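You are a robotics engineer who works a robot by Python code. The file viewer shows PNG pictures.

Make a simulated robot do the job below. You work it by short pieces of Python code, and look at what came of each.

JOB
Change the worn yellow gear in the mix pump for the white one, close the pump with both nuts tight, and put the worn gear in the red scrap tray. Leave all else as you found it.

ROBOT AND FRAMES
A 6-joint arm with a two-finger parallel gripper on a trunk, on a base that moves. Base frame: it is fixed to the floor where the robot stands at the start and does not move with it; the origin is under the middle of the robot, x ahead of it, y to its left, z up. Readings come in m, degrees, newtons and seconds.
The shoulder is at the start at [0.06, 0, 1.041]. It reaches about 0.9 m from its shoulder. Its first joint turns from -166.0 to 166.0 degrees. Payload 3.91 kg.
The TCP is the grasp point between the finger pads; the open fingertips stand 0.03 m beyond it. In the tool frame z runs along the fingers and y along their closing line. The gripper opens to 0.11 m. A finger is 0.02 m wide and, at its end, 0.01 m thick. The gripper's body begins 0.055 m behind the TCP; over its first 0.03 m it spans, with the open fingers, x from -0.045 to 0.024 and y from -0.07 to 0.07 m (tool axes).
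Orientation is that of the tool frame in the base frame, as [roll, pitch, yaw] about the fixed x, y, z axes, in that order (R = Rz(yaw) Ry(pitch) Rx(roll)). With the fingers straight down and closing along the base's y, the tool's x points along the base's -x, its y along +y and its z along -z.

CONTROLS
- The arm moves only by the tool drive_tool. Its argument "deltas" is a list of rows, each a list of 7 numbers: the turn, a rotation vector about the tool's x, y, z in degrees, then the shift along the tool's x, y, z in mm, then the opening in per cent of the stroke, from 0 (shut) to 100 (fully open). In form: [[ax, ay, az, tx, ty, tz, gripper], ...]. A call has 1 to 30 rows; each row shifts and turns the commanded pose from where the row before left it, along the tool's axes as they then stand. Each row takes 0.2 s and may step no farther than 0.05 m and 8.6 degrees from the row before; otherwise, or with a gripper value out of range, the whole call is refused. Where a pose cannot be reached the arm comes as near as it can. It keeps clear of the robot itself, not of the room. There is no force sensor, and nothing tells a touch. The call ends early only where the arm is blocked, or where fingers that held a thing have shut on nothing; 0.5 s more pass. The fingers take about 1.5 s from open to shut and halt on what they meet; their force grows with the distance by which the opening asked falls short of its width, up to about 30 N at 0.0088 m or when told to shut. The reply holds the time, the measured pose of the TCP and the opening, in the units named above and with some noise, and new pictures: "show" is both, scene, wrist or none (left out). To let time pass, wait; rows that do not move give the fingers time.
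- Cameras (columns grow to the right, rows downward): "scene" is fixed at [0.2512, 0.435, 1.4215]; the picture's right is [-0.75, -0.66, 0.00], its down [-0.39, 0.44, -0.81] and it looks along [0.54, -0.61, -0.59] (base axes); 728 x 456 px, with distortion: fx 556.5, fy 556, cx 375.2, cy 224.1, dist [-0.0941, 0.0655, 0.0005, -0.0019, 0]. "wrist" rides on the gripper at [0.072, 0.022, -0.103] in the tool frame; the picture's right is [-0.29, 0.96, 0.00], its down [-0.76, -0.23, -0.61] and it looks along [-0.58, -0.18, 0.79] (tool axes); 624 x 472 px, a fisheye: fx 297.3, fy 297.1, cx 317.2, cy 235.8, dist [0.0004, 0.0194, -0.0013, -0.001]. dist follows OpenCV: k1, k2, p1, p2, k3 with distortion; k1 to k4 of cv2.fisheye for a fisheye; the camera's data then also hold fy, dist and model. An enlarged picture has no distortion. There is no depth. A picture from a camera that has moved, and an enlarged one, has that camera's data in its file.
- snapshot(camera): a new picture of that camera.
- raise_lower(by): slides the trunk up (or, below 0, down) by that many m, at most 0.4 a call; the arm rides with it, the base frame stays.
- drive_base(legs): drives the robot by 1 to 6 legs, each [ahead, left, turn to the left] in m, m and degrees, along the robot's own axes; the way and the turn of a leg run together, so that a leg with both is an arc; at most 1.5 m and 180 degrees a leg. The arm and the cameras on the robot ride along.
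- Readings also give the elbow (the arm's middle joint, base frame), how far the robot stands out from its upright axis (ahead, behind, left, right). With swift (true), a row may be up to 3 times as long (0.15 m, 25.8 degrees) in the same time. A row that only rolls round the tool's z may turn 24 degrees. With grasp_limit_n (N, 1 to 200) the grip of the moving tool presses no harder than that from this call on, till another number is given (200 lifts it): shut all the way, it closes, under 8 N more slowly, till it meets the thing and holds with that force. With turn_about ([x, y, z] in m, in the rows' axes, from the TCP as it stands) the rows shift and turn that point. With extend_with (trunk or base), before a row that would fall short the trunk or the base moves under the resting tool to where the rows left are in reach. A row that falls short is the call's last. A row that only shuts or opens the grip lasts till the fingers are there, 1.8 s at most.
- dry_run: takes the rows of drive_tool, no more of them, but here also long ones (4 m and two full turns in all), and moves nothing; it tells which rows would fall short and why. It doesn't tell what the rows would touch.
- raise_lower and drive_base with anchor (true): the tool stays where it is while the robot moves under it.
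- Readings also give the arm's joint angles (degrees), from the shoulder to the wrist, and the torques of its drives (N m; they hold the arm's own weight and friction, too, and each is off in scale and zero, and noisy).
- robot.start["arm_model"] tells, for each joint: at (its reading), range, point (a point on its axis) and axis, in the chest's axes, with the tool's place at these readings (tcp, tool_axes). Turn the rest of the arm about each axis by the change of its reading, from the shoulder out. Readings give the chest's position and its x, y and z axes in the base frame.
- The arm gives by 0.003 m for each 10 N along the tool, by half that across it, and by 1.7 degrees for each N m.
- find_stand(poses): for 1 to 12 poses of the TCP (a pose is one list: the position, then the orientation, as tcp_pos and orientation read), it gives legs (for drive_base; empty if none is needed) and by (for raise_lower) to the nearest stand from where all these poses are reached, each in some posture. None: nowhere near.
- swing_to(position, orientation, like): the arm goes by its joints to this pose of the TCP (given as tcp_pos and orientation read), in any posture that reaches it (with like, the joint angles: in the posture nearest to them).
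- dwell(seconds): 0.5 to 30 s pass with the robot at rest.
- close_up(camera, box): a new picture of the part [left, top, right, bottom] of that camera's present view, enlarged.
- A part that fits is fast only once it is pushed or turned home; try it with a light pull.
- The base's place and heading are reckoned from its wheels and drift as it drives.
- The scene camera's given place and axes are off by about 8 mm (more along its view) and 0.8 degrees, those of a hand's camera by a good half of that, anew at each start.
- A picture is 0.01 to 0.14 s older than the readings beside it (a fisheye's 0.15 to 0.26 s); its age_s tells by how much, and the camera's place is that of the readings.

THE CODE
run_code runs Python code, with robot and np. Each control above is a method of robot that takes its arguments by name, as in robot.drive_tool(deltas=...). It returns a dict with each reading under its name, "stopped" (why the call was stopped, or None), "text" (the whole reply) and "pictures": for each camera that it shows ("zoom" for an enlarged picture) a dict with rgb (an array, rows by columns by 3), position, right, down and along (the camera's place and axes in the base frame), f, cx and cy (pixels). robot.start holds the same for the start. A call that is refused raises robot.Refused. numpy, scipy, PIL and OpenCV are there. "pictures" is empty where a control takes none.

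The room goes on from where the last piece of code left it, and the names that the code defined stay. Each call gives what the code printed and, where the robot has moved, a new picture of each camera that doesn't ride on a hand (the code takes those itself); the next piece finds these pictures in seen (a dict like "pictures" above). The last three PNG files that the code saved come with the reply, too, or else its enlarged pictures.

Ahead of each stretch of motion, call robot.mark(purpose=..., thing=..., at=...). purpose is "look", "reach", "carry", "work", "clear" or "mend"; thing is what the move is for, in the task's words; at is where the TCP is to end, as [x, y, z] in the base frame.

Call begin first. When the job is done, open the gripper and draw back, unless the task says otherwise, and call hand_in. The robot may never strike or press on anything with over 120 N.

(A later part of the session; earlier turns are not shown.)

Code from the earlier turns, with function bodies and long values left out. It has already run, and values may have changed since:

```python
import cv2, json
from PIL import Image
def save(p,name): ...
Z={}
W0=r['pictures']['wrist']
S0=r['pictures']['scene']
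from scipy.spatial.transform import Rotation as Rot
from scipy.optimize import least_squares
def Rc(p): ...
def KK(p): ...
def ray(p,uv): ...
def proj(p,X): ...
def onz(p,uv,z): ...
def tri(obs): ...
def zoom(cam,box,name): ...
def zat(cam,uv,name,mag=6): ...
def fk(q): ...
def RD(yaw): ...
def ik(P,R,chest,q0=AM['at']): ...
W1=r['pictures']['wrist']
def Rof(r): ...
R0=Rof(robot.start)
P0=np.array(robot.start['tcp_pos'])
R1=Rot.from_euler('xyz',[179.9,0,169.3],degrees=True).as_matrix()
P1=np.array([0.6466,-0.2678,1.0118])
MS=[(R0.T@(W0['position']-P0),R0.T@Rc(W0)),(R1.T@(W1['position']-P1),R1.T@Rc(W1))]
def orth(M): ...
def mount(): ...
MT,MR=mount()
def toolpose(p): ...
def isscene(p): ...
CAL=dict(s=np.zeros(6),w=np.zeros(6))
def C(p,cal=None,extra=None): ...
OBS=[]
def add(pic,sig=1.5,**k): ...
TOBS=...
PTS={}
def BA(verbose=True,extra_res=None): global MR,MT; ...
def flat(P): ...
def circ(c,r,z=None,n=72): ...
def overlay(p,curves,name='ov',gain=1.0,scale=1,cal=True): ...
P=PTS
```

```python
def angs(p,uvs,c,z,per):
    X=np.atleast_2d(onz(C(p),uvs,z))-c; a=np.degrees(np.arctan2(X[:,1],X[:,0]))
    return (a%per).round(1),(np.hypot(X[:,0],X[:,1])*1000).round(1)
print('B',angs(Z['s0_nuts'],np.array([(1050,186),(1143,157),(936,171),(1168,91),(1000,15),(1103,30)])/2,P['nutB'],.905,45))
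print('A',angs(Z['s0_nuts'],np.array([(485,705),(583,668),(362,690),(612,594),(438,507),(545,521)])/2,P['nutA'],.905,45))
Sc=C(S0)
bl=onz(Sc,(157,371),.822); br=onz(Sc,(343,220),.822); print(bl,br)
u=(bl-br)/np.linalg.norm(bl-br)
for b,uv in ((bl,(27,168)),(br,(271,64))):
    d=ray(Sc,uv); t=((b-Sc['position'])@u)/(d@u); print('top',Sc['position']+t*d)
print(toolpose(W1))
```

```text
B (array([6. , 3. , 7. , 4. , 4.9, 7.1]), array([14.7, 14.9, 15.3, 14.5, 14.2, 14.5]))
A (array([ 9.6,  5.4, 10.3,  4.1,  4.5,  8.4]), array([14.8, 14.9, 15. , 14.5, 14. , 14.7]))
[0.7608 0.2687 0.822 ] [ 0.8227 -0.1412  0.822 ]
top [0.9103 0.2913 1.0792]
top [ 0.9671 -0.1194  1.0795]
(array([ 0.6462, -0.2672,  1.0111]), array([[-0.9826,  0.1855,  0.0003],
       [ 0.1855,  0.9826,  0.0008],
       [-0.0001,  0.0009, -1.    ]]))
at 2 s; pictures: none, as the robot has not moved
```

```python
ST=dict(P=toolpose(W1)[0],R=toolpose(W1)[1],yaw=169.3,g=100.)
LOG=[]
def gp(mm): return float(np.clip(mm/110*100,0,100))
def rows_for(poses):
    Pc,Rcur=ST['P'].copy(),ST['R'].copy(); rows=[]
    for Pn,Rn,g in poses:
        a=np.degrees(Rot.from_matrix(Rcur.T@Rn).as_rotvec()); t=Rcur.T@(Pn-Pc)*1000
        rows.append([round(float(v),4) for v in (*a,*t,g)]); Pc,Rcur=Pn,Rn
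    return rows
def after(r,quiet=False):
    global LAST,WP
    LAST=r
    WP=r['pictures'].get('wrist') or robot.snapshot(camera='wrist')['pictures']['wrist']
    R_=Rof(r); MS.append((R_.T@(WP['position']-np.array(r['tcp_pos'])),R_.T@Rc(WP)))
    Pm,Rm=toolpose(WP)
    LOG.append(dict(t=r['time'],cmd=ST['P'].copy(),yaw=ST['yaw'],Pm=Pm,Rm=Rm,tcp=r['tcp_pos'],ori=r['orientation'],w=r['grip_width'],q=r['joint angles'],tau=r['joint torques']))
    if not quiet: print('t',r['time'],'stop',r['stopped'],'cmd',ST['P'],round(ST['yaw'],1),'| err mm cam',((Pm-ST['P'])*1000).round(1),'tcp',((np.array(r['tcp_pos'])-ST['P'])*1000).round(1),'rot',np.degrees(Rot.from_matrix(Rm@ST['R'].T).as_rotvec()).round(2),'w',r['grip_width'],'q7',r['joint angles'][6],'tau',r['joint torques'])
    return r
def send(poses,yaw,quiet=False,**kw):
    rows=rows_for(poses)
    for i in range(0,len(rows),30):
        r=robot.drive_tool(deltas=rows[i:i+30],show='wrist',**kw)
        if r['stopped']: print('STOPPED',r['text']); break
    ST.update(P=np.array(poses[-1][0]),R=poses[-1][1],yaw=yaw,g=poses[-1][2])
    return after(r,quiet)
def ease(total):
    # total = length in full-speed rows; returns fractions with soft start and end
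    if total<=0.5: return np.array([1.])
    n=max(2,int(np.ceil(total+1.0))); w=np.ones(n); w[0]=w[-1]=.5
    return np.cumsum(w)/w.sum()
def plan(wps,step=.035,astep=8.4,blend=True):
    # wps: list of (pos,yaw,opening %); opening is interpolated
    A=np.array([np.r_[ST['P'],ST['yaw'],ST['g']]]+[np.r_[w[0],w[1],w[2]] for w in wps],float)
    d=np.diff(A,axis=0); L=np.maximum(np.maximum(np.linalg.norm(d[:,:3],axis=1)/step,np.abs(d[:,3])/astep),1e-6); s=np.r_[0,np.cumsum(L)]
    u=ease(s[-1])*s[-1]; X=np.stack([np.interp(u,s,A[:,k]) for k in range(5)],1)
    return [(x[:3],RD(x[3]),x[4]) for x in X]
def go(*wps,step=.035,astep=8.4,quiet=False,**kw):
    return send(plan(wps,step,astep),wps[-1][1],quiet,**kw)
def grip(g,n=1,**kw):
    return send([(ST['P'],ST['R'],g)]*n,ST['yaw'],**kw)
def look(cam,X,name,mag=6):
    p=C(WP) if cam=='wrist' else C(S0)
    return zat(cam,proj(p,X),name,mag)
nB=PTS['nutB']
robot.mark(purpose='reach',thing='right nut',at=[float(nB[0]),float(nB[1]),0.929])
go(([0.668,-0.195,0.997],105,gp(80)))
W2=WP; save(W2,'w2.png')
look('scene',ST['P']+[0,0,0.0],'s2_fing')
```

```text
t 4.3 stop None cmd [ 0.668 -0.195  0.997] 105 | err mm cam [-1.1 -0.  -1.1] tcp [-0.8 -0.8  0.7] rot [-0.23  0.11  0.21] w 0.0814 q7 50.6 tau [-0.07, -15.69, 0.56, -5.79, 0.06, -0.23, -0.2]
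at 4 s; pictures: scene, w2.png, s2_fing.png
```

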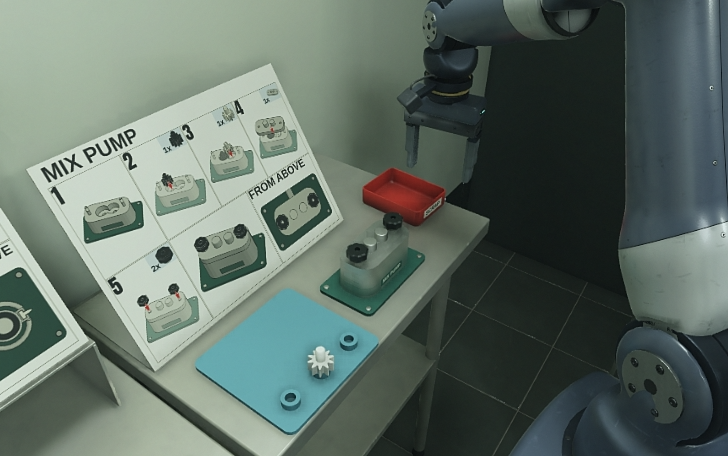

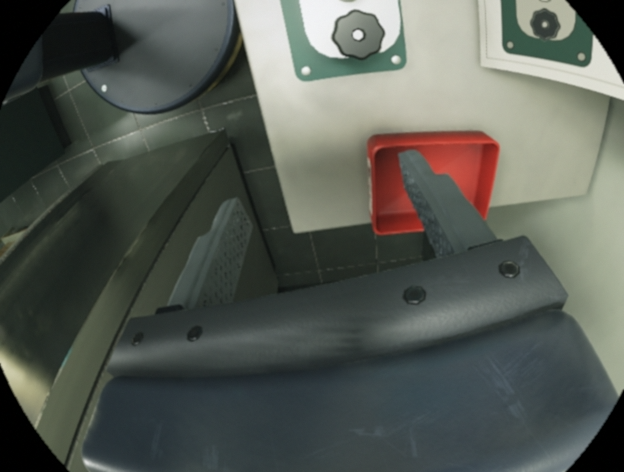

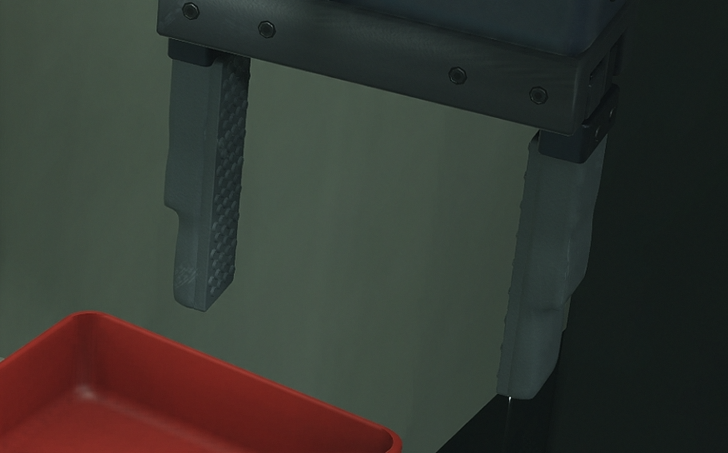

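```python
zoom('wrist',[290,0,410,90],'w2_a'); zoom('wrist',[322,0,394,70],'w2_b')
for n in ['w2_a','w2_b']:
    print(n,Z[n]['f'],{k:proj(C(Z[n]),v).round(1) for k,v in PTS.items()})
print(W2['position'],Z['w2_a']['position'],Z['w2_b']['position'])
```

```text
w2_a 1180.7 {'LF': array([-160.4, -917.5]), 'RF': array([ 89.9, 524.7]), 'bossA': array([ 275. , -509.9]), 'bossB': array([304.5, -66.5]), 'nutA': array([  237.4, -1304.7]), 'nutB': array([333.9, 305.7]), 'ring1': array([ -731.4, -2799.5])}
w2_b 1516.5 {'LF': array([ -338.8, -1211.1]), 'RF': array([-17.3, 641.3]), 'bossA': array([ 220.4, -687.6]), 'bossB': array([ 258.4, -118.2]), 'nutA': array([  172.2, -1708.5]), 'nutB': array([296., 360.]), 'ring1': array([-1072.1, -3628.4])}
[ 0.6692 -0.1192  1.0985] [ 0.6692 -0.1192  1.0985] [ 0.6692 -0.1192  1.0985]
at 4 s; pictures: w2_a.png, w2_b.png
```

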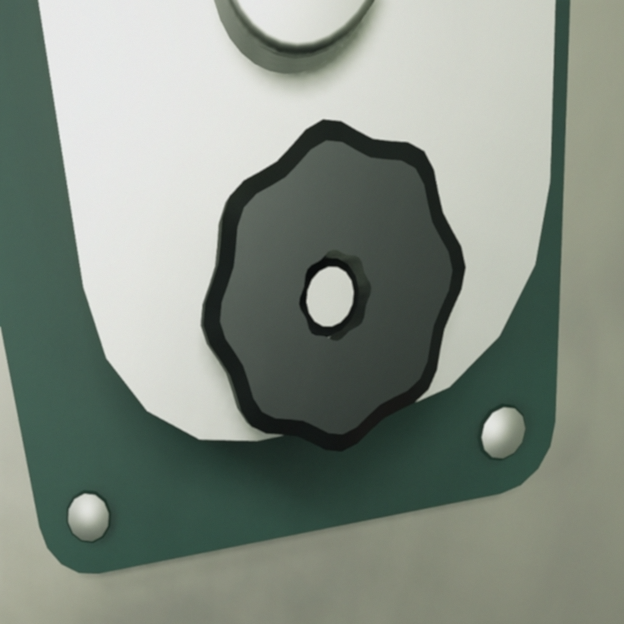

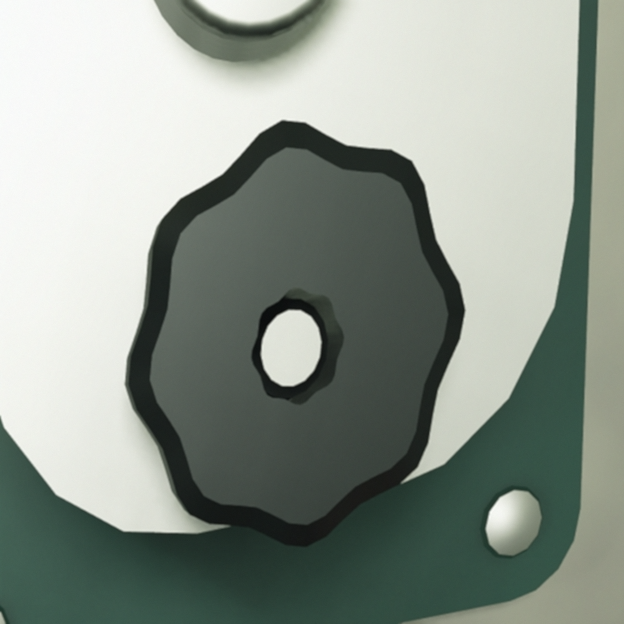

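```python
add('w2_a',nutB=(335,295.5),RF=(88.5,517),RB=(503,432))
add('w2_b',nutB=(297.5,346.5))
add('wf_R',2,RB=(384,190)); add('w1_pump',1,RB=(94,595))
TOBS+=[((0.01,0.0405,0.03),W2,'s2_fing',(205,312),3),((-0.01,0.0405,0.03),W2,'s2_fing',(234,279),3),((0.01,-0.0405,0.03),W2,'s2_fing',(496,394),3)]
def flat(P): return [(P['nutA'][2]-P['nutB'][2])/.0002,(P['bossA'][2]-P['bossB'][2])/.0001,(P['LF'][2]-P['RF'][2])/.0001,(P['RB'][2]-P['RF'][2])/.0001]
BA(extra_res=flat)
nB=PTS['nutB']
go(([nB[0],nB[1],0.957],29,gp(46)))
W3=WP; save(W3,'w3.png')
look('scene',nB+[0,0,0.015],'s3',7); look('wrist',nB+[0,0,0.003],'w3_a',3.5)
print({k:proj(C(Z['w3_a']),v).round(1) for k,v in PTS.items()})
```

```text
LF [ 0.6355 -0.0044  0.8277] [0.9 1.  1.1]
RB [ 0.7353 -0.1406  0.8277] [0.6 0.6 1.1]
RF [ 0.657  -0.1518  0.8277] [0.6 0.6 1.1]
bossA [ 0.6831 -0.0573  0.897 ] [0.7 0.8 0.9]
bossB [ 0.6876 -0.0871  0.897 ] [0.7 0.7 0.9]
nutA [ 0.6782 -0.024   0.9048] [0.8 0.9 0.8]
nutB [ 0.6924 -0.1207  0.9047] [0.5 0.5 0.8]
ring1 [0.6077 0.0658 0.8388] [1.1 1.3 1.2]
cost 14.0 scene [1.3 4.3 2.5] [-0.67  0.63 -1.77] wrist [-1.5  1.2  5.2] [-0.07  0.06  0.1 ]
t 7.1 stop None cmd [ 0.6924 -0.1207  0.957 ] 29 | err mm cam [-0.7 -1.8  0. ] tcp [ 0.4 -1.8  0.2] rot [-0.01 -0.13  0.1 ] w 0.0477 q7 135.8 tau [-0.28, -16.2, 0.44, -5.8, 0.11, -0.34, -0.19]
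{'LF': array([-158.5,  317.7]), 'RF': array([397.8, 351.5]), 'bossA': array([-36.6, 293.7]), 'bossB': array([130.2, 303. ]), 'nutA': array([-245.8,  299.3]), 'nutB': array([314.3, 332.9]), 'ring1': array([-442.4,  379.9]), 'RB': array([442.7,  23.2])}
at 7 s; pictures: scene, w3.png, s3.png, w3_a.png
```

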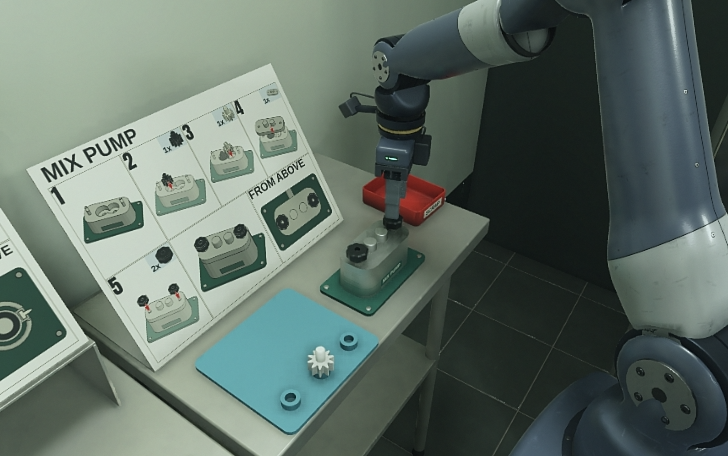

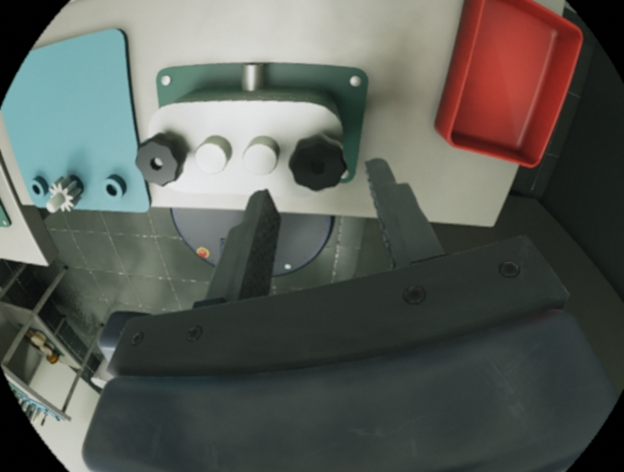

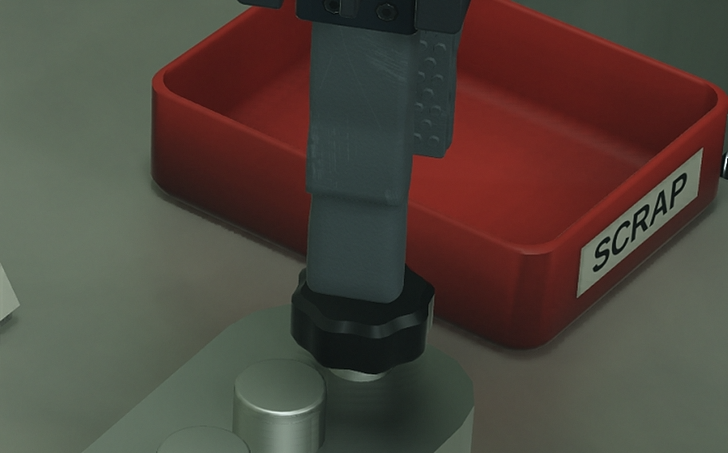

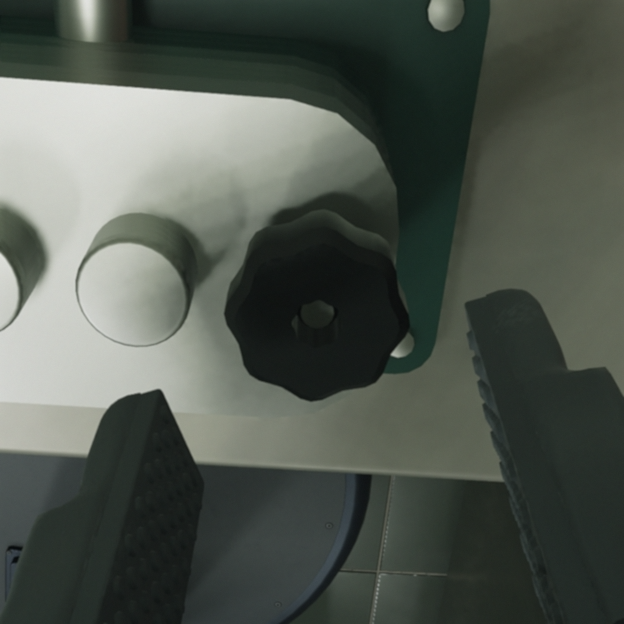

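```python
zoom('wrist',[130,55,290,200],'w3_b'); zoom('wrist',[25,160,135,225],'w3_c')
for n in ['w3_b','w3_c']: print({k:proj(C(Z[n]),v).round(1) for k,v in PTS.items()})
overlay(Z['w3_a'],[circ(nB,.004),circ(nB,.0165,.9032),circ(PTS['bossB'],.01)],gain=1.8,scale=2)
```

```text
{'LF': array([271.7, 502.1]), 'RF': array([775.3, 532.7]), 'bossA': array([382. , 480.3]), 'bossB': array([533. , 488.7]), 'nutA': array([192.7, 485.4]), 'nutB': array([699.7, 515.8]), 'ring1': array([ 14.7, 558.3]), 'RB': array([816. , 235.4])}
{'LF': array([766.7, 292.9]), 'RF': array([1242. ,  321.8]), 'bossA': array([870.8, 272.4]), 'bossB': array([1013.3,  280.3]), 'nutA': array([692.2, 277.2]), 'nutB': array([1170.6,  305.9]), 'ring1': array([524.2, 346. ]), 'RB': array([1280.3,   41.3])}
at 7 s; pictures: w3_b.png, w3_c.png, ov.png
```

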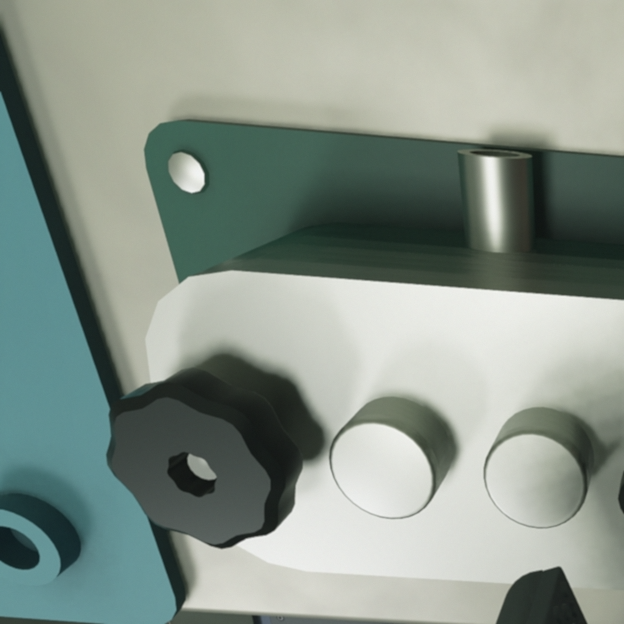

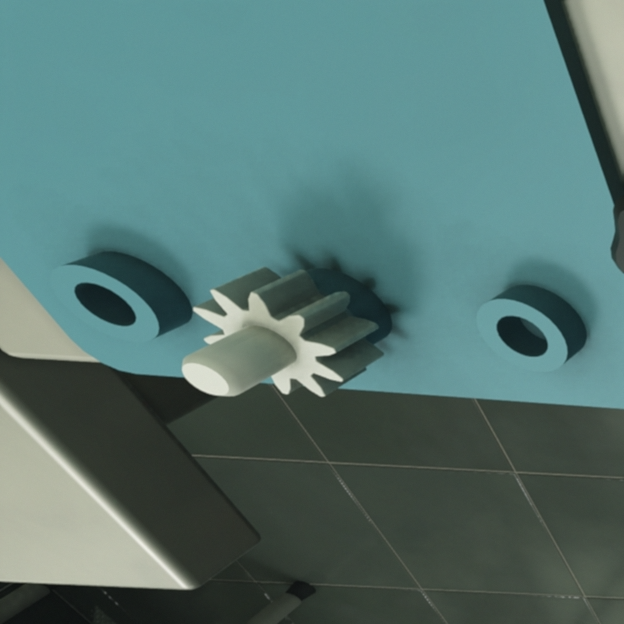

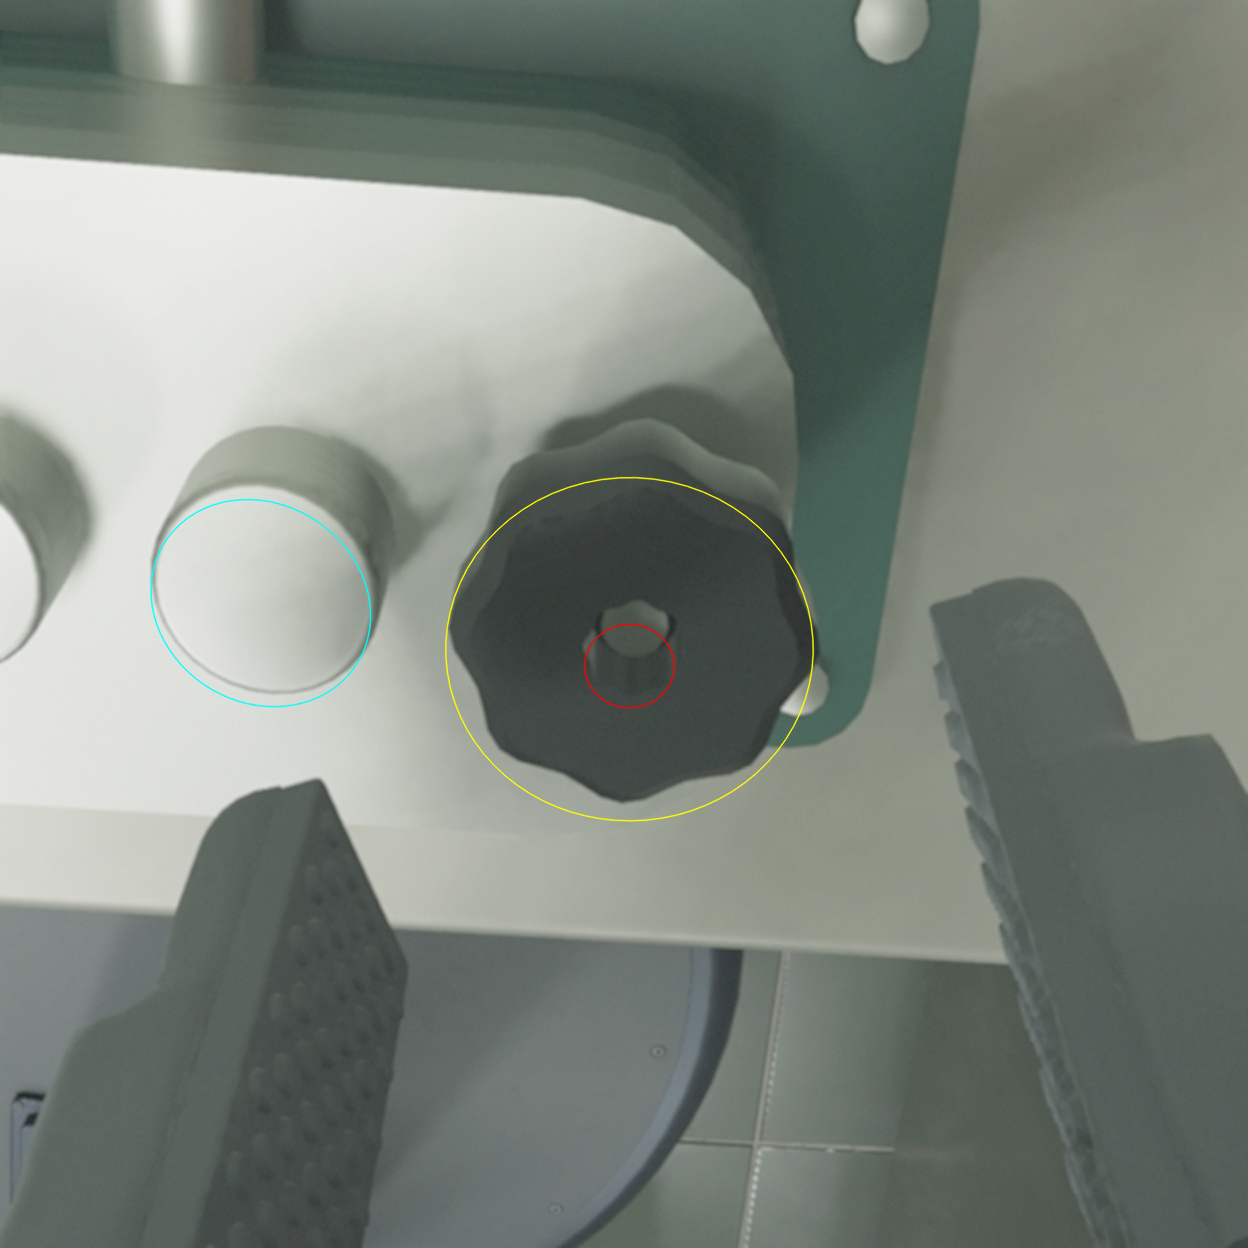

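```python
add('w3_a',nutB=(314.5,324.5),bossB=(131.7,294),RB=(445.5,12))
add('w3_b',nutA=(191.5,474.5),bossA=(383,470),bossB=(535,480),LB=(186.5,172.5))
add('w3_c',ring1=(521.5,336),ring2=(105,304),gearW=(206,378))
add('s0_gear',gearW=(331,183.5)); add('mat',1,ring2=(367,328.5),ring1=(530,163))
h=0.0470/2
TOBS+=[((0.01,h,0.03),W3,'w3_a',(464,302),4),((0.01,-h,0.03),W3,'w3_a',(160,388),4),((-0.01,-h,0.03),W3,'w3_a',(205,484),4),((-0.01,h,0.03),W3,'s3',(446,159),3)]
import inspect
def BA(verbose=True,extra_res=None,sp=.0005,sr=.1):
    global MT,MR
    MT,MR=mount()
    names=sorted({o[0] for o in OBS if len({tuple(Z[x[1]]['position']) for x in OBS if x[0]==o[0]})>1})
    for n in names:
        if n not in PTS: PTS[n]=tri([(C(Z[o[1]]),o[2]) for o in OBS if o[0]==n])[0]
    stations=sorted({tuple(Z[o[1]]['position']) for o in OBS if not isscene(Z[o[1]])}|{tuple(t[1]['position']) for t in TOBS})
    x0=np.r_[CAL['s'],CAL['w'],np.concatenate([PTS[n] for n in names]),np.zeros(6*len(stations)),0]
    def f(x,show=False):
        cal=dict(s=x[:6],w=x[6:12]); P={n:x[12+3*i:15+3*i] for i,n in enumerate(names)}
        E={s:x[12+3*len(names)+6*i:][:6] for i,s in enumerate(stations)}
        res=[x[:3]/np.array([.006,.006,.012]),x[3:6]/np.radians(.8),x[6:9]/np.array([.004,.004,.006]),x[9:12]/np.radians(.45),[x[-1]/.001]]
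        for s,e in E.items():
            first=np.allclose(s,W0['position'])
            res+=[e[:3]/(np.array([.003,.003,.0005]) if first else sp),e[3:]/np.radians(np.array([.1,.1,.3]) if first else sr)]
            if show: print('  st',np.array(s),(e[:3]*1000).round(1),np.degrees(e[3:]).round(2))
        cache={}
        for n,pic,uv,sig in OBS:
            if n not in P: continue
            if pic not in cache: cache[pic]=C(Z[pic],cal,E.get(tuple(Z[pic]['position'])))
            e=proj(cache[pic],P[n])-uv; res.append(e/sig)
            if show and np.abs(e/sig).max()>1.5: print('  res',n,pic,e.round(1))
        for tp,wp,pic,uv,sig in TOBS:
            Pp,Rp=toolpose(wp); X=Pp+Rp@(np.array(tp)+[0,0,x[-1]])
            if isscene(Z[pic]) and tuple(wp['position']) in E: X=X+E[tuple(wp['position'])][:3]
            e=proj(C(Z[pic],cal),X)-uv; res.append(e/sig)
            if show and np.abs(e/sig).max()>1.5: print('  res',tp,pic,e.round(1))
        if extra_res: res.append(np.array(extra_res(P)))
        return np.concatenate(res)
    s=least_squares(f,x0,x_scale=1e-3); x=s.x
    CAL['s']=x[:6];CAL['w']=x[6:12]
    cov=np.linalg.inv(s.jac.T@s.jac); sd=np.sqrt(np.diag(cov))
    for i,n in enumerate(names):
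        PTS[n]=x[12+3*i:15+3*i]
        if verbose: print(n,PTS[n],(sd[12+3*i:15+3*i]*1000).round(1))
    f(x,verbose)
    print('cost',round(s.cost,1),'scene',(x[:3]*1000).round(1),np.degrees(x[3:6]).round(2),'wrist',(x[6:9]*1000).round(1),np.degrees(x[9:12]).round(2),'tip dz',round(x[-1]*1000,2))
def flat(P): return [(P['nutA'][2]-P['nutB'][2])/.0002,(P['bossA'][2]-P['bossB'][2])/.0001,(P['LF'][2]-P['RF'][2])/.0001,(P['RB'][2]-P['RF'][2])/.0001,(P['LB'][2]-P['RF'][2])/.0001,(P['ring1'][2]-P['ring2'][2])/.0001]
BA(extra_res=flat)
print(MT,[m[0].round(4) for m in MS])
```

```text
LB [0.7158 0.0066 0.8274] [0.8 0.9 1.3]
LF [ 0.6372 -0.0046  0.8274] [0.8 0.8 1.3]
RB [ 0.7365 -0.141   0.8274] [0.5 0.5 1.3]
RF [ 0.6581 -0.152   0.8274] [0.5 0.5 1.3]
bossA [ 0.6845 -0.0577  0.897 ] [0.6 0.6 1.2]
bossB [ 0.6888 -0.0876  0.897 ] [0.5 0.5 1.2]
gearW [0.6026 0.1248 0.8727] [1.2 1.2 1.3]
nutA [ 0.6797 -0.0244  0.9048] [0.7 0.7 1.2]
nutB [ 0.6933 -0.1208  0.9048] [0.4 0.4 1.2]
ring1 [0.6097 0.0657 0.8384] [0.9 1.  1.3]
ring2 [0.5955 0.1839 0.8384] [1.3 1.4 1.3]
  st [ 0.4081 -0.2354  1.1133] [-1.4  2.8 -0.3] [-0.    0.06 -0.11]
  st [ 0.5793 -0.2324  1.114 ] [ 0.2  0.1 -0.1] [ 0.01 -0.06 -0.06]
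  st [ 0.6692 -0.1192  1.0985] [ 0.5 -0.1  0.4] [-0.01 -0.09  0.01]
  st [ 0.7653 -0.1063  1.0598] [-0.6 -0.   0. ] [-0.01  0.06  0.1 ]
  res (0.01, 0.0235, 0.03) w3_a [-7.5 -1.2]
cost 22.4 scene [-0.5  1.9  1.4] [-0.79  0.69 -1.59] wrist [-1.4  0.7  5.2] [-0.24  0.03  0.22] tip dz -0.14
[ 0.0722  0.0217 -0.1026] [array([ 0.0724,  0.0207, -0.1034]), array([ 0.0727,  0.0225, -0.1022]), array([ 0.073 ,  0.0215, -0.1012]), array([ 0.0714,  0.021 , -0.1025])]
at 7 s; pictures: none, as the robot has not moved
```

```python
nB=PTS['nutB'].copy(); nA=PTS['nutA'].copy()
ST['P']=ST['P']+np.array([-0.0004,-0.0011,0])   # bookkeeping: mean offset of the readings so far
go(([nB[0],nB[1],0.9287],28.5,gp(46)),step=.018)
W4=WP
look('scene',nB+[0,0,0.0],'s4',8); look('wrist',nB,'w4_a',3.5)
def toolpts(wp,pts):
    Pp,Rp=toolpose(wp); return Pp+np.atleast_2d(pts)@Rp.T
def intool(p,uv,zt):
    Pp,Rp=toolpose(p); q=C(p); d=np.atleast_2d(ray(q,uv))@Rp; o=Rp.T@(q['position']-Pp)
    X=o+d*((zt-o[2])/d[:,2:3]); return X[0] if len(X)==1 else X
def pads(wp,w): return [toolpts(wp,[(.01,s*w/2,0),(.01,s*w/2,.03),(-.01,s*w/2,.03),(-.01,s*w/2,0)]) for s in (1,-1)]
overlay(Z['w4_a'],[toolpts(W4,circ((0,0,.0239),.004)),toolpts(W4,circ((0,0,.0255),.0165))]+pads(W4,.0475),gain=1.8,scale=1.5)
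```

```text
t 7.9 stop None cmd [ 0.6933 -0.1208  0.9287] 28.5 | err mm cam [ 1.4  0.1 -0. ] tcp [ 2.3 -0.6 -0.6] rot [ 0.01 -0.08  0.03] w 0.0477 q7 136.5 tau [-0.08, -16.91, 0.49, -5.04, 0.07, -0.27, -0.26]
at 8 s; pictures: scene, s4.png, w4_a.png, ov.png
```

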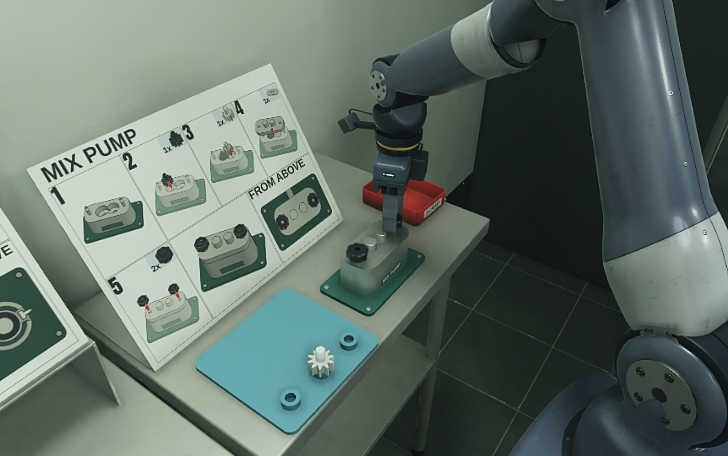

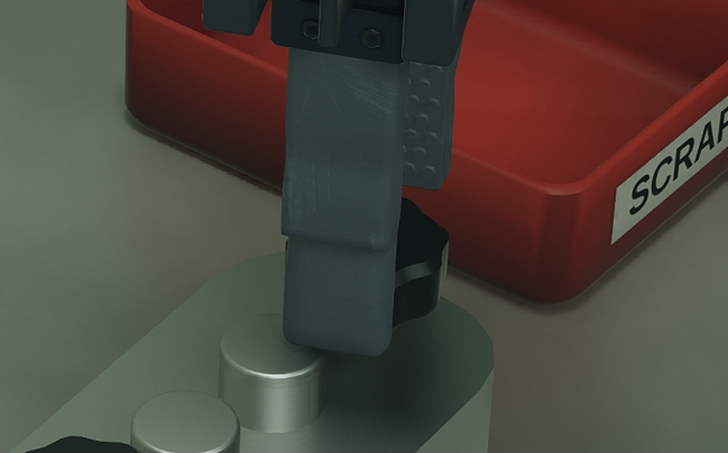

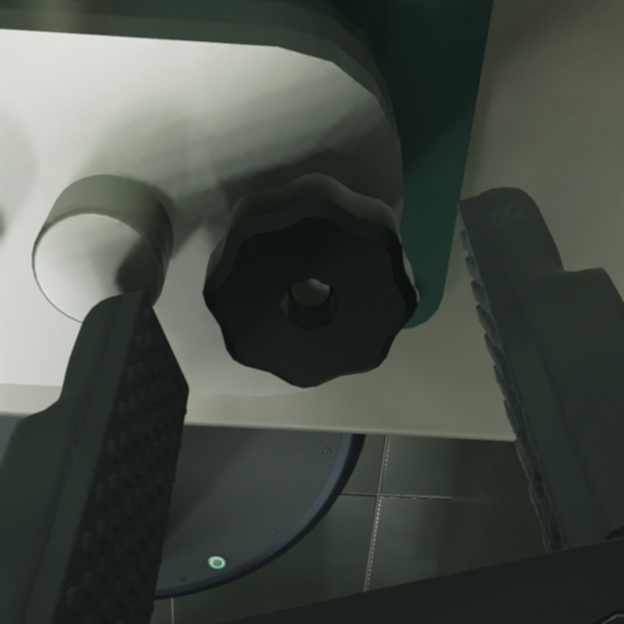

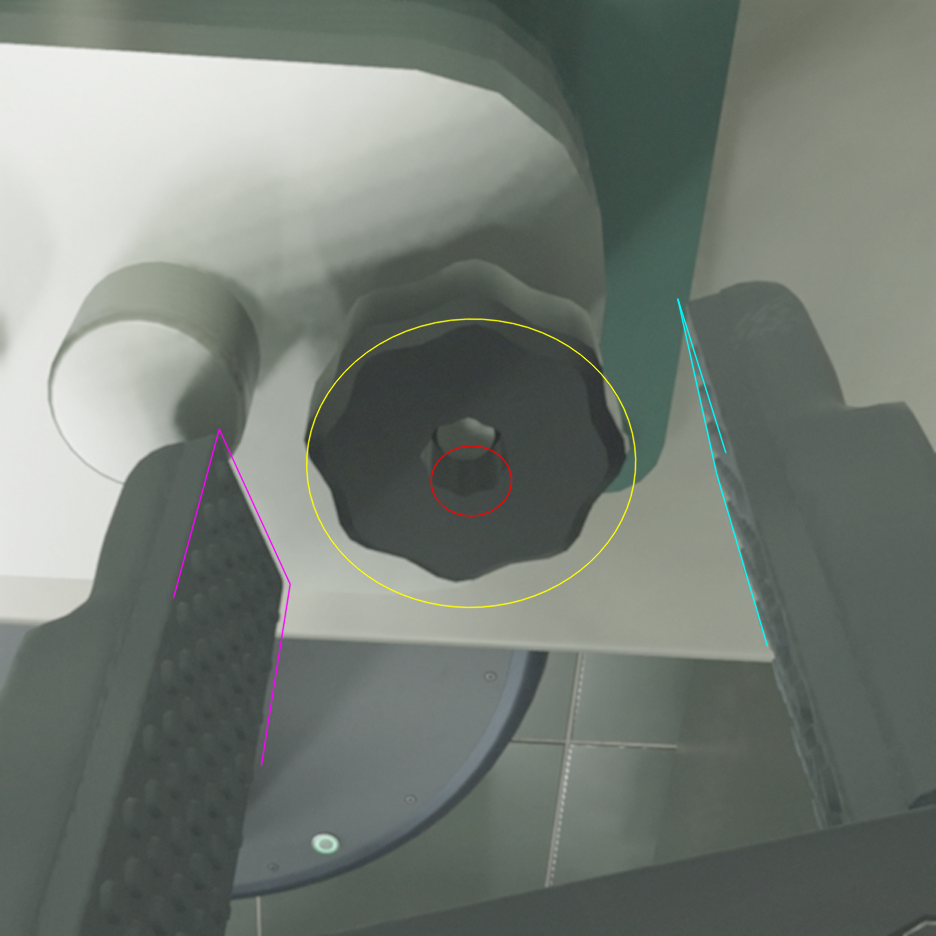

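```python
r=robot.snapshot(camera='wrist'); print(r['pictures']['wrist']['position'],W4['position'],r['pictures']['wrist']['age_s'],r.keys())
look('wrist',nB,'w4_b',3.5)
r=robot.dwell(seconds=0.5); after(r); print(WP['position'])
look('wrist',nB,'w4_c',3.5)
for n in 'abc': print(Z['w4_'+n]['cx'],Z['w4_'+n]['cy'],Z['w4_'+n]['f'])
print(r['text'])
```

```text
[ 0.7684 -0.1053  1.0314] [ 0.7684 -0.1053  1.0314] 0.186 dict_keys(['stopped', 'text', 'taken', 'pictures'])
t 8.4 stop None cmd [ 0.6933 -0.1208  0.9287] 28.5 | err mm cam [ 1.  -0.   0.4] tcp [ 1.8 -0.7 -0.2] rot [ 0.   -0.13  0.03] w 0.0477 q7 136.5 tau [-0.23, -16.56, 0.59, -5.12, -0.01, -0.21, -0.14]
[ 0.7679 -0.1054  1.0319]
303.2 443.3 943.1
303.2 443.3 943.1
303.2 448.8 941.8
time: 8.4
tcp_pos: [0.6951, -0.1215, 0.9285]
orientation: [-180.0, 0.0, 28.5]
grip_width: 0.0477
joint angles: [15.0, 39.6, 0.0, 82.7, 0.1, 57.5, 136.5]
joint torques: [-0.23, -16.56, 0.59, -5.12, -0.01, -0.21, -0.14]
elbow: [0.435, -0.0494, 1.3434]
trunk travel left (down, up): [-0.481, 0.109]
robot x, y, heading: [0.1731, 0.0015, -0.4]
stands out: [0.619, 0.296, 0.296, 0.296]
chest position: [0.1729, 0.0019, 1.0406]
chest axes: [[1.0, 0.0012, -0.0008], [-0.0012, 1.0, -0.0001], [0.0008, 0.0001, 1.0]]
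at 8 s; pictures: scene, w4_b.png, w4_c.png
```

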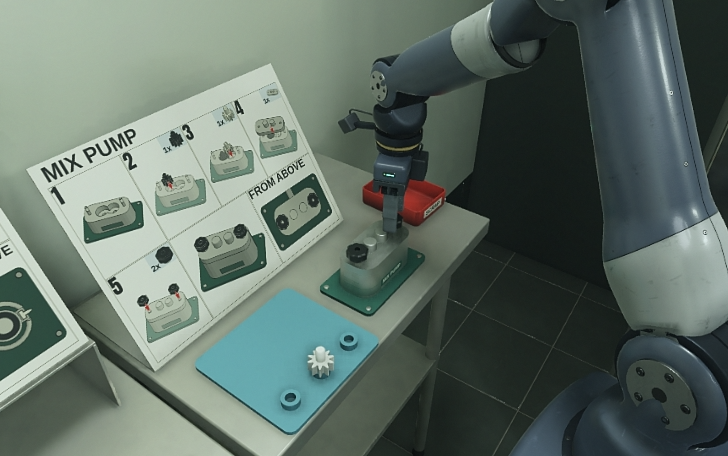

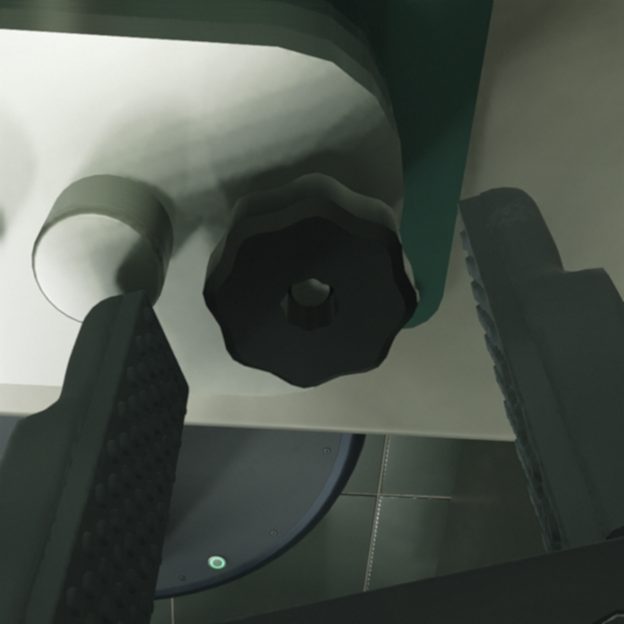

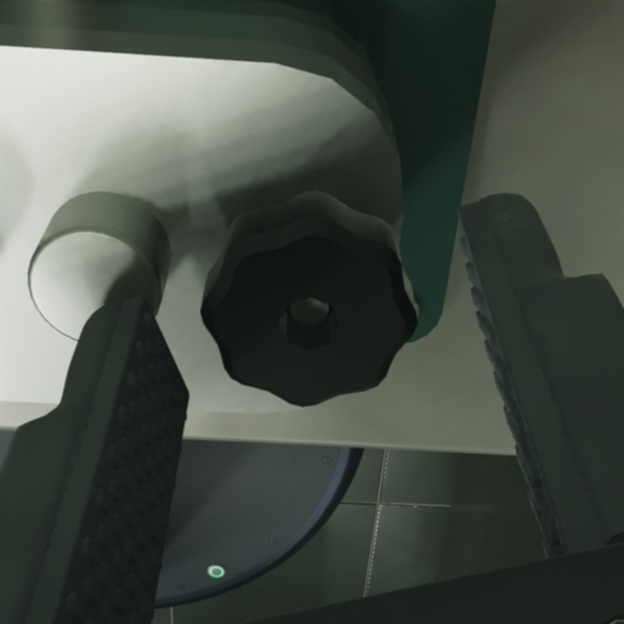

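```python
W4=WP
def ortho(p,c,z,half=.025,n=800,frame='world',gain=1.0,name=None,grid=.005,curves=()):
    # top view; picture up = +x (world) / -x (tool), picture left = +y
    g=np.linspace(half,-half,n); A,B=np.meshgrid(g,g,indexing='ij')
    if frame=='world': X=np.c_[c[0]+A.ravel(),c[1]+B.ravel(),np.full(n*n,z)]
    else: X=toolpts(p,np.c_[c[0]-A.ravel(),c[1]+B.ravel(),np.full(n*n,z)])
    q=C(p)
    if q.get('model'): uv=proj(q,X)
    else:
        cc=(X-q['position'])@Rc(q); uv=np.c_[cc[:,0]/cc[:,2]*q['f']+q['cx'],cc[:,1]/cc[:,2]*q['f']+q['cy']]
    uv=uv.reshape(n,n,2).astype(np.float32)
    im=cv2.remap(p['rgb'],uv[...,0],uv[...,1],cv2.INTER_CUBIC)
    raw=im.copy()
    im=(255*(im/255.)**(1/gain)).astype(np.uint8)
    if grid:
        ov=im.copy()
        for k in range(-int(half/grid),int(half/grid)+1):
            v=int(round((n-1)/2+k*grid/half*(n-1)/2)); col=(255,0,0) if k==0 else (255,255,0)
            cv2.line(ov,(v,0),(v,n),col,1);cv2.line(ov,(0,v),(n,v),col,1)
        im=cv2.addWeighted(ov,.4,im,.6,0)
    for cu in curves:
        cu=np.array(cu); a=(cu[:,0]-c[0])*(1 if frame=='world' else -1); b=cu[:,1]-c[1]
        pts=np.c_[(half-b),(half-a)]/(2*half)*(n-1)
        cv2.polylines(im,[(pts*16).astype(np.int32)],False,(0,255,255),1,cv2.LINE_AA,4)
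    if name: Image.fromarray(im).save(name+'.png')
    return raw
print(intool(Z['w4_c'],(307.5,323),.0239))
ortho(Z['w4_c'],(0,0),.0239,frame='tool',gain=2.2,name='o1',curves=[circ((0,0,0),.004),circ((0,0,0),.0147)])
look('scene',nB,'s4',8)
overlay(Z['s4'],pads(W4,.0475)+[circ(PTS['bossB'],.01)],gain=1.8,scale=1.5)
```

```text
[ 0.0008 -0.0007  0.0239]
at 8 s; pictures: o1.png, s4.png, ov.png
```

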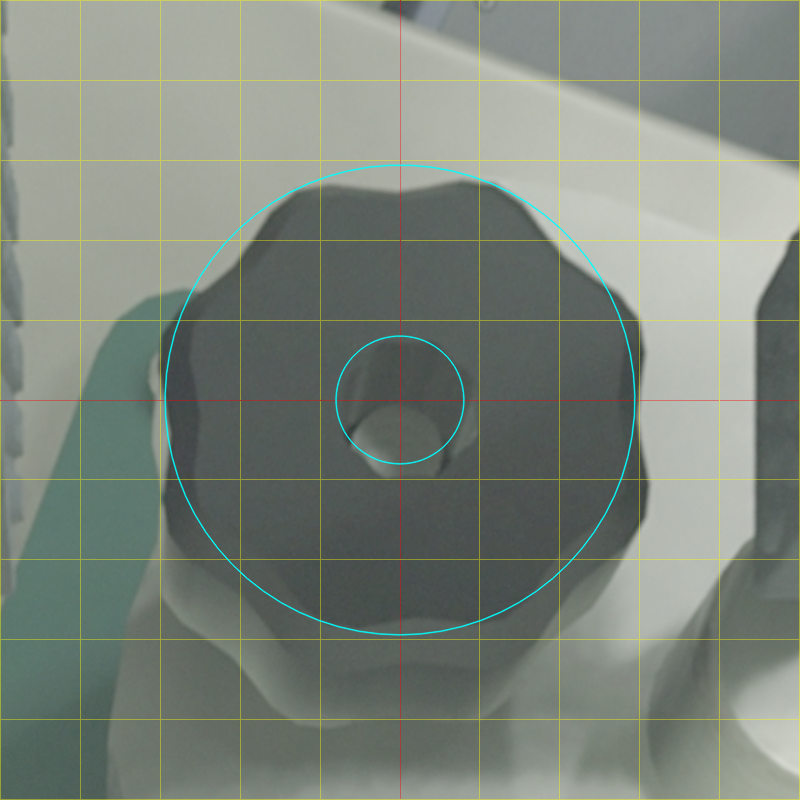

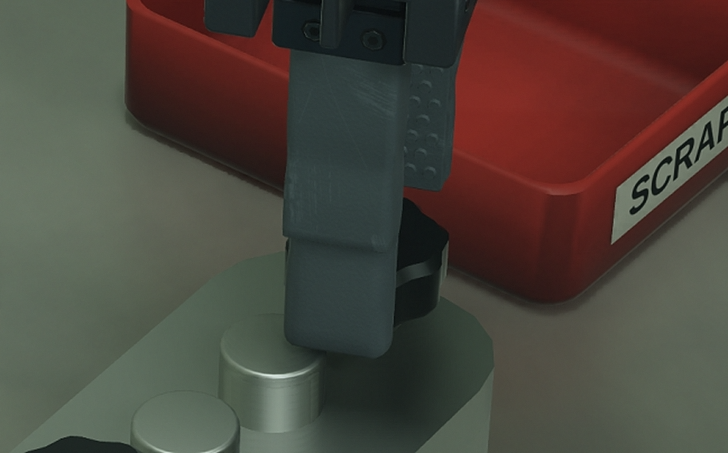

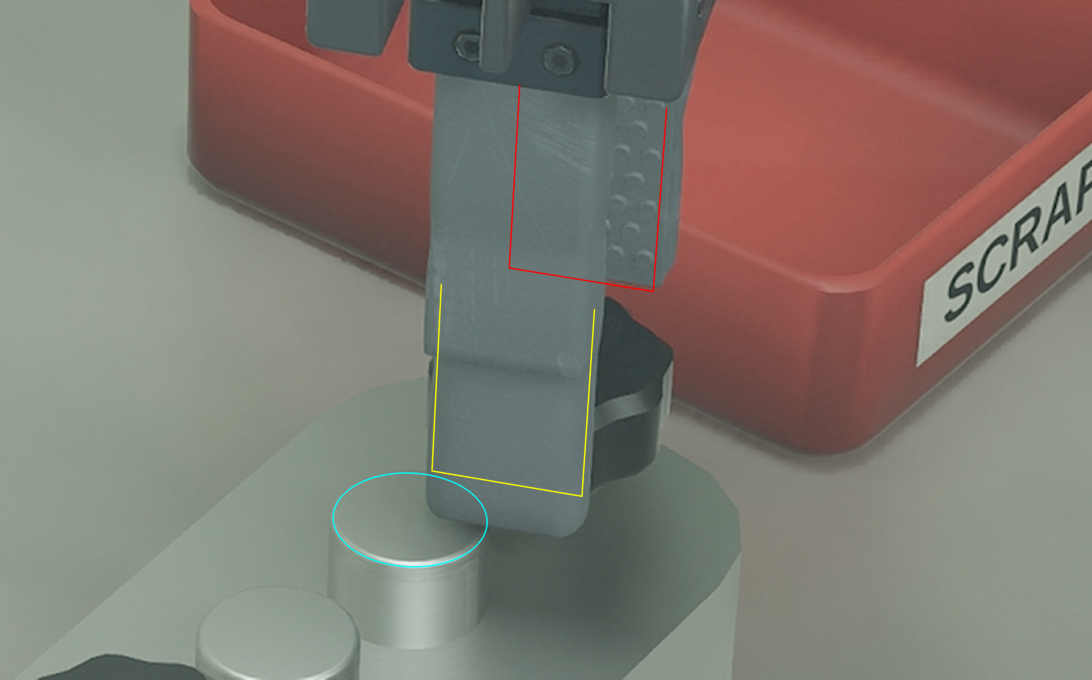

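```python
Pc=ST['P']+ST['R']@np.array([0.0005,-0.0004,0.0003])
send([(Pc,ST['R'],gp(38)),(Pc,ST['R'],0)],ST['yaw'])
cB=Pc.copy()
def roll(dyaw,dz=0,g=None,astep=23.5,settle=0,**kw):
    g=ST['g'] if g is None else g
    u=ease(abs(dyaw)/astep); y0=ST['yaw']; P_=ST['P'].copy()
    poses=[(P_+[0,0,dz*k],RD(y0+dyaw*k),g) for k in u]
    return send(poses+[poses[-1]]*settle,y0+dyaw,**kw)
robot.mark(purpose='work',thing='right nut',at=cB.tolist())
roll(45,astep=15,settle=1)
look('wrist',toolpts(WP,(0,0,.024))[0],'w5',3.5); look('scene',nB,'s5',8)
ortho(Z['w5'],(0,0),.0237,frame='tool',gain=2.2,name='o1',curves=[circ((0,0,0),.004),circ((0,0,0),.0147)]);
```

```text
t 9.4 stop None cmd [ 0.6936 -0.1202  0.9284] 28.5 | err mm cam [ 0.6 -0.2 -0.7] tcp [ 1.2 -0.2  0. ] rot [ 0.1  -0.03  0.08] w 0.0293 q7 136.5 tau [0.26, -15.38, 0.28, -5.34, -0.08, -0.26, -0.24]
t 10.6 stop None cmd [ 0.6936 -0.1202  0.9284] 73.5 | err mm cam [ 0.4 -0.2 -0.3] tcp [ 1.1 -0.1  0.2] rot [ 0.   -0.15  0.17] w 0.0291 q7 91.5 tau [-0.56, -16.66, 0.75, -4.63, 0.05, 0.23, -0.28]
at 11 s; pictures: scene, w5.png, s5.png, o1.png
```

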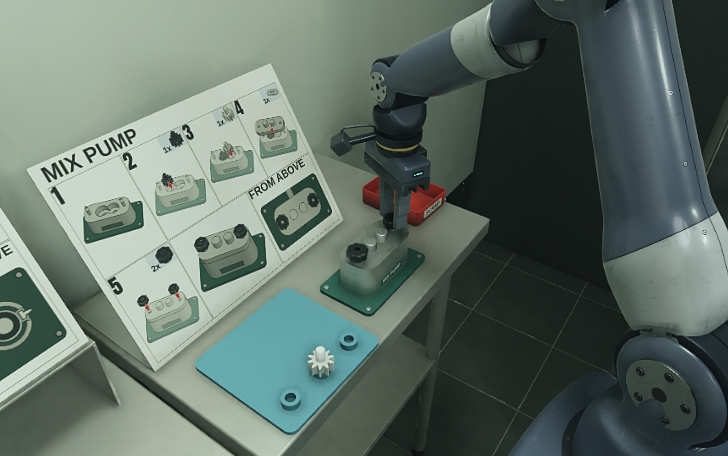

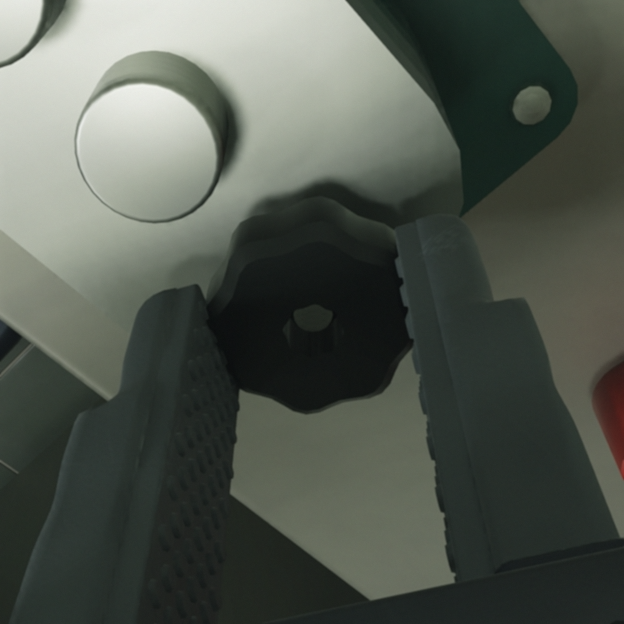

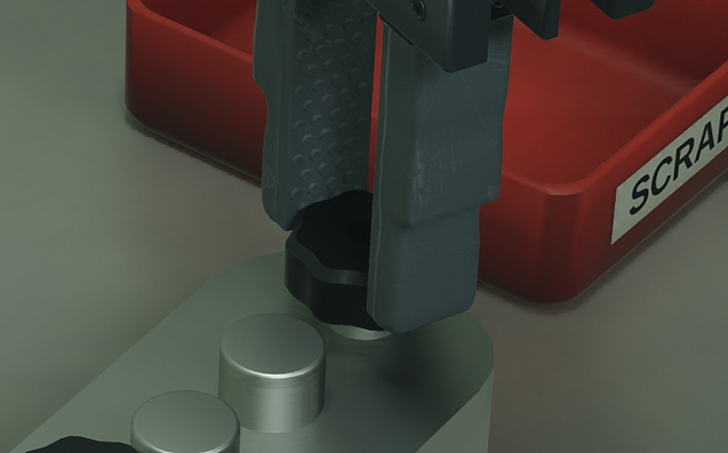

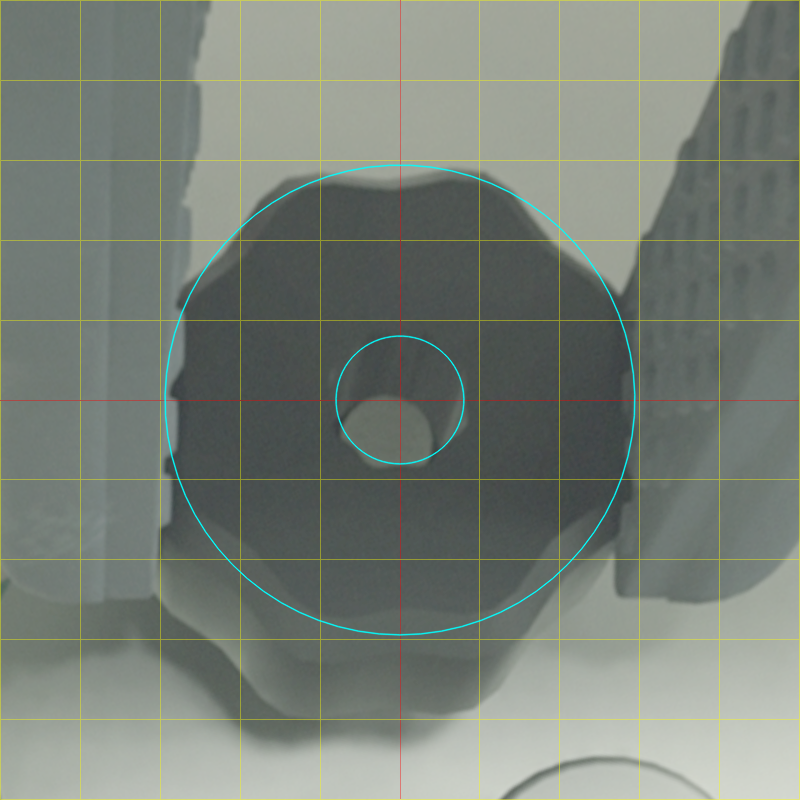

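```python
W5=WP
try:
    roll(249,dz=.0010,settle=1)
except robot.Refused as e:
    print('refused',e)
    roll(249,dz=0,settle=1)
look('wrist',toolpts(WP,(0,0,.024))[0],'w6',3.5); look('scene',nB,'s6',8)
ortho(Z['w6'],(0,0),.0237,frame='tool',gain=2.2,name='o1',curves=[circ((0,0,0),.004),circ((0,0,0),.0147)]);
```

```text
t 13.4 stop None cmd [ 0.6936 -0.1202  0.9294] 322.5 | err mm cam [-0.7 -0.3  1. ] tcp [ 1.2 -0.1 -0.1] rot [-0.12 -0.07  0.44] w 0.0291 q7 -157.7 tau [-1.5, -16.76, 0.82, -3.67, 0.21, 0.62, -0.25]
at 13 s; pictures: scene, w6.png, s6.png, o1.png
```

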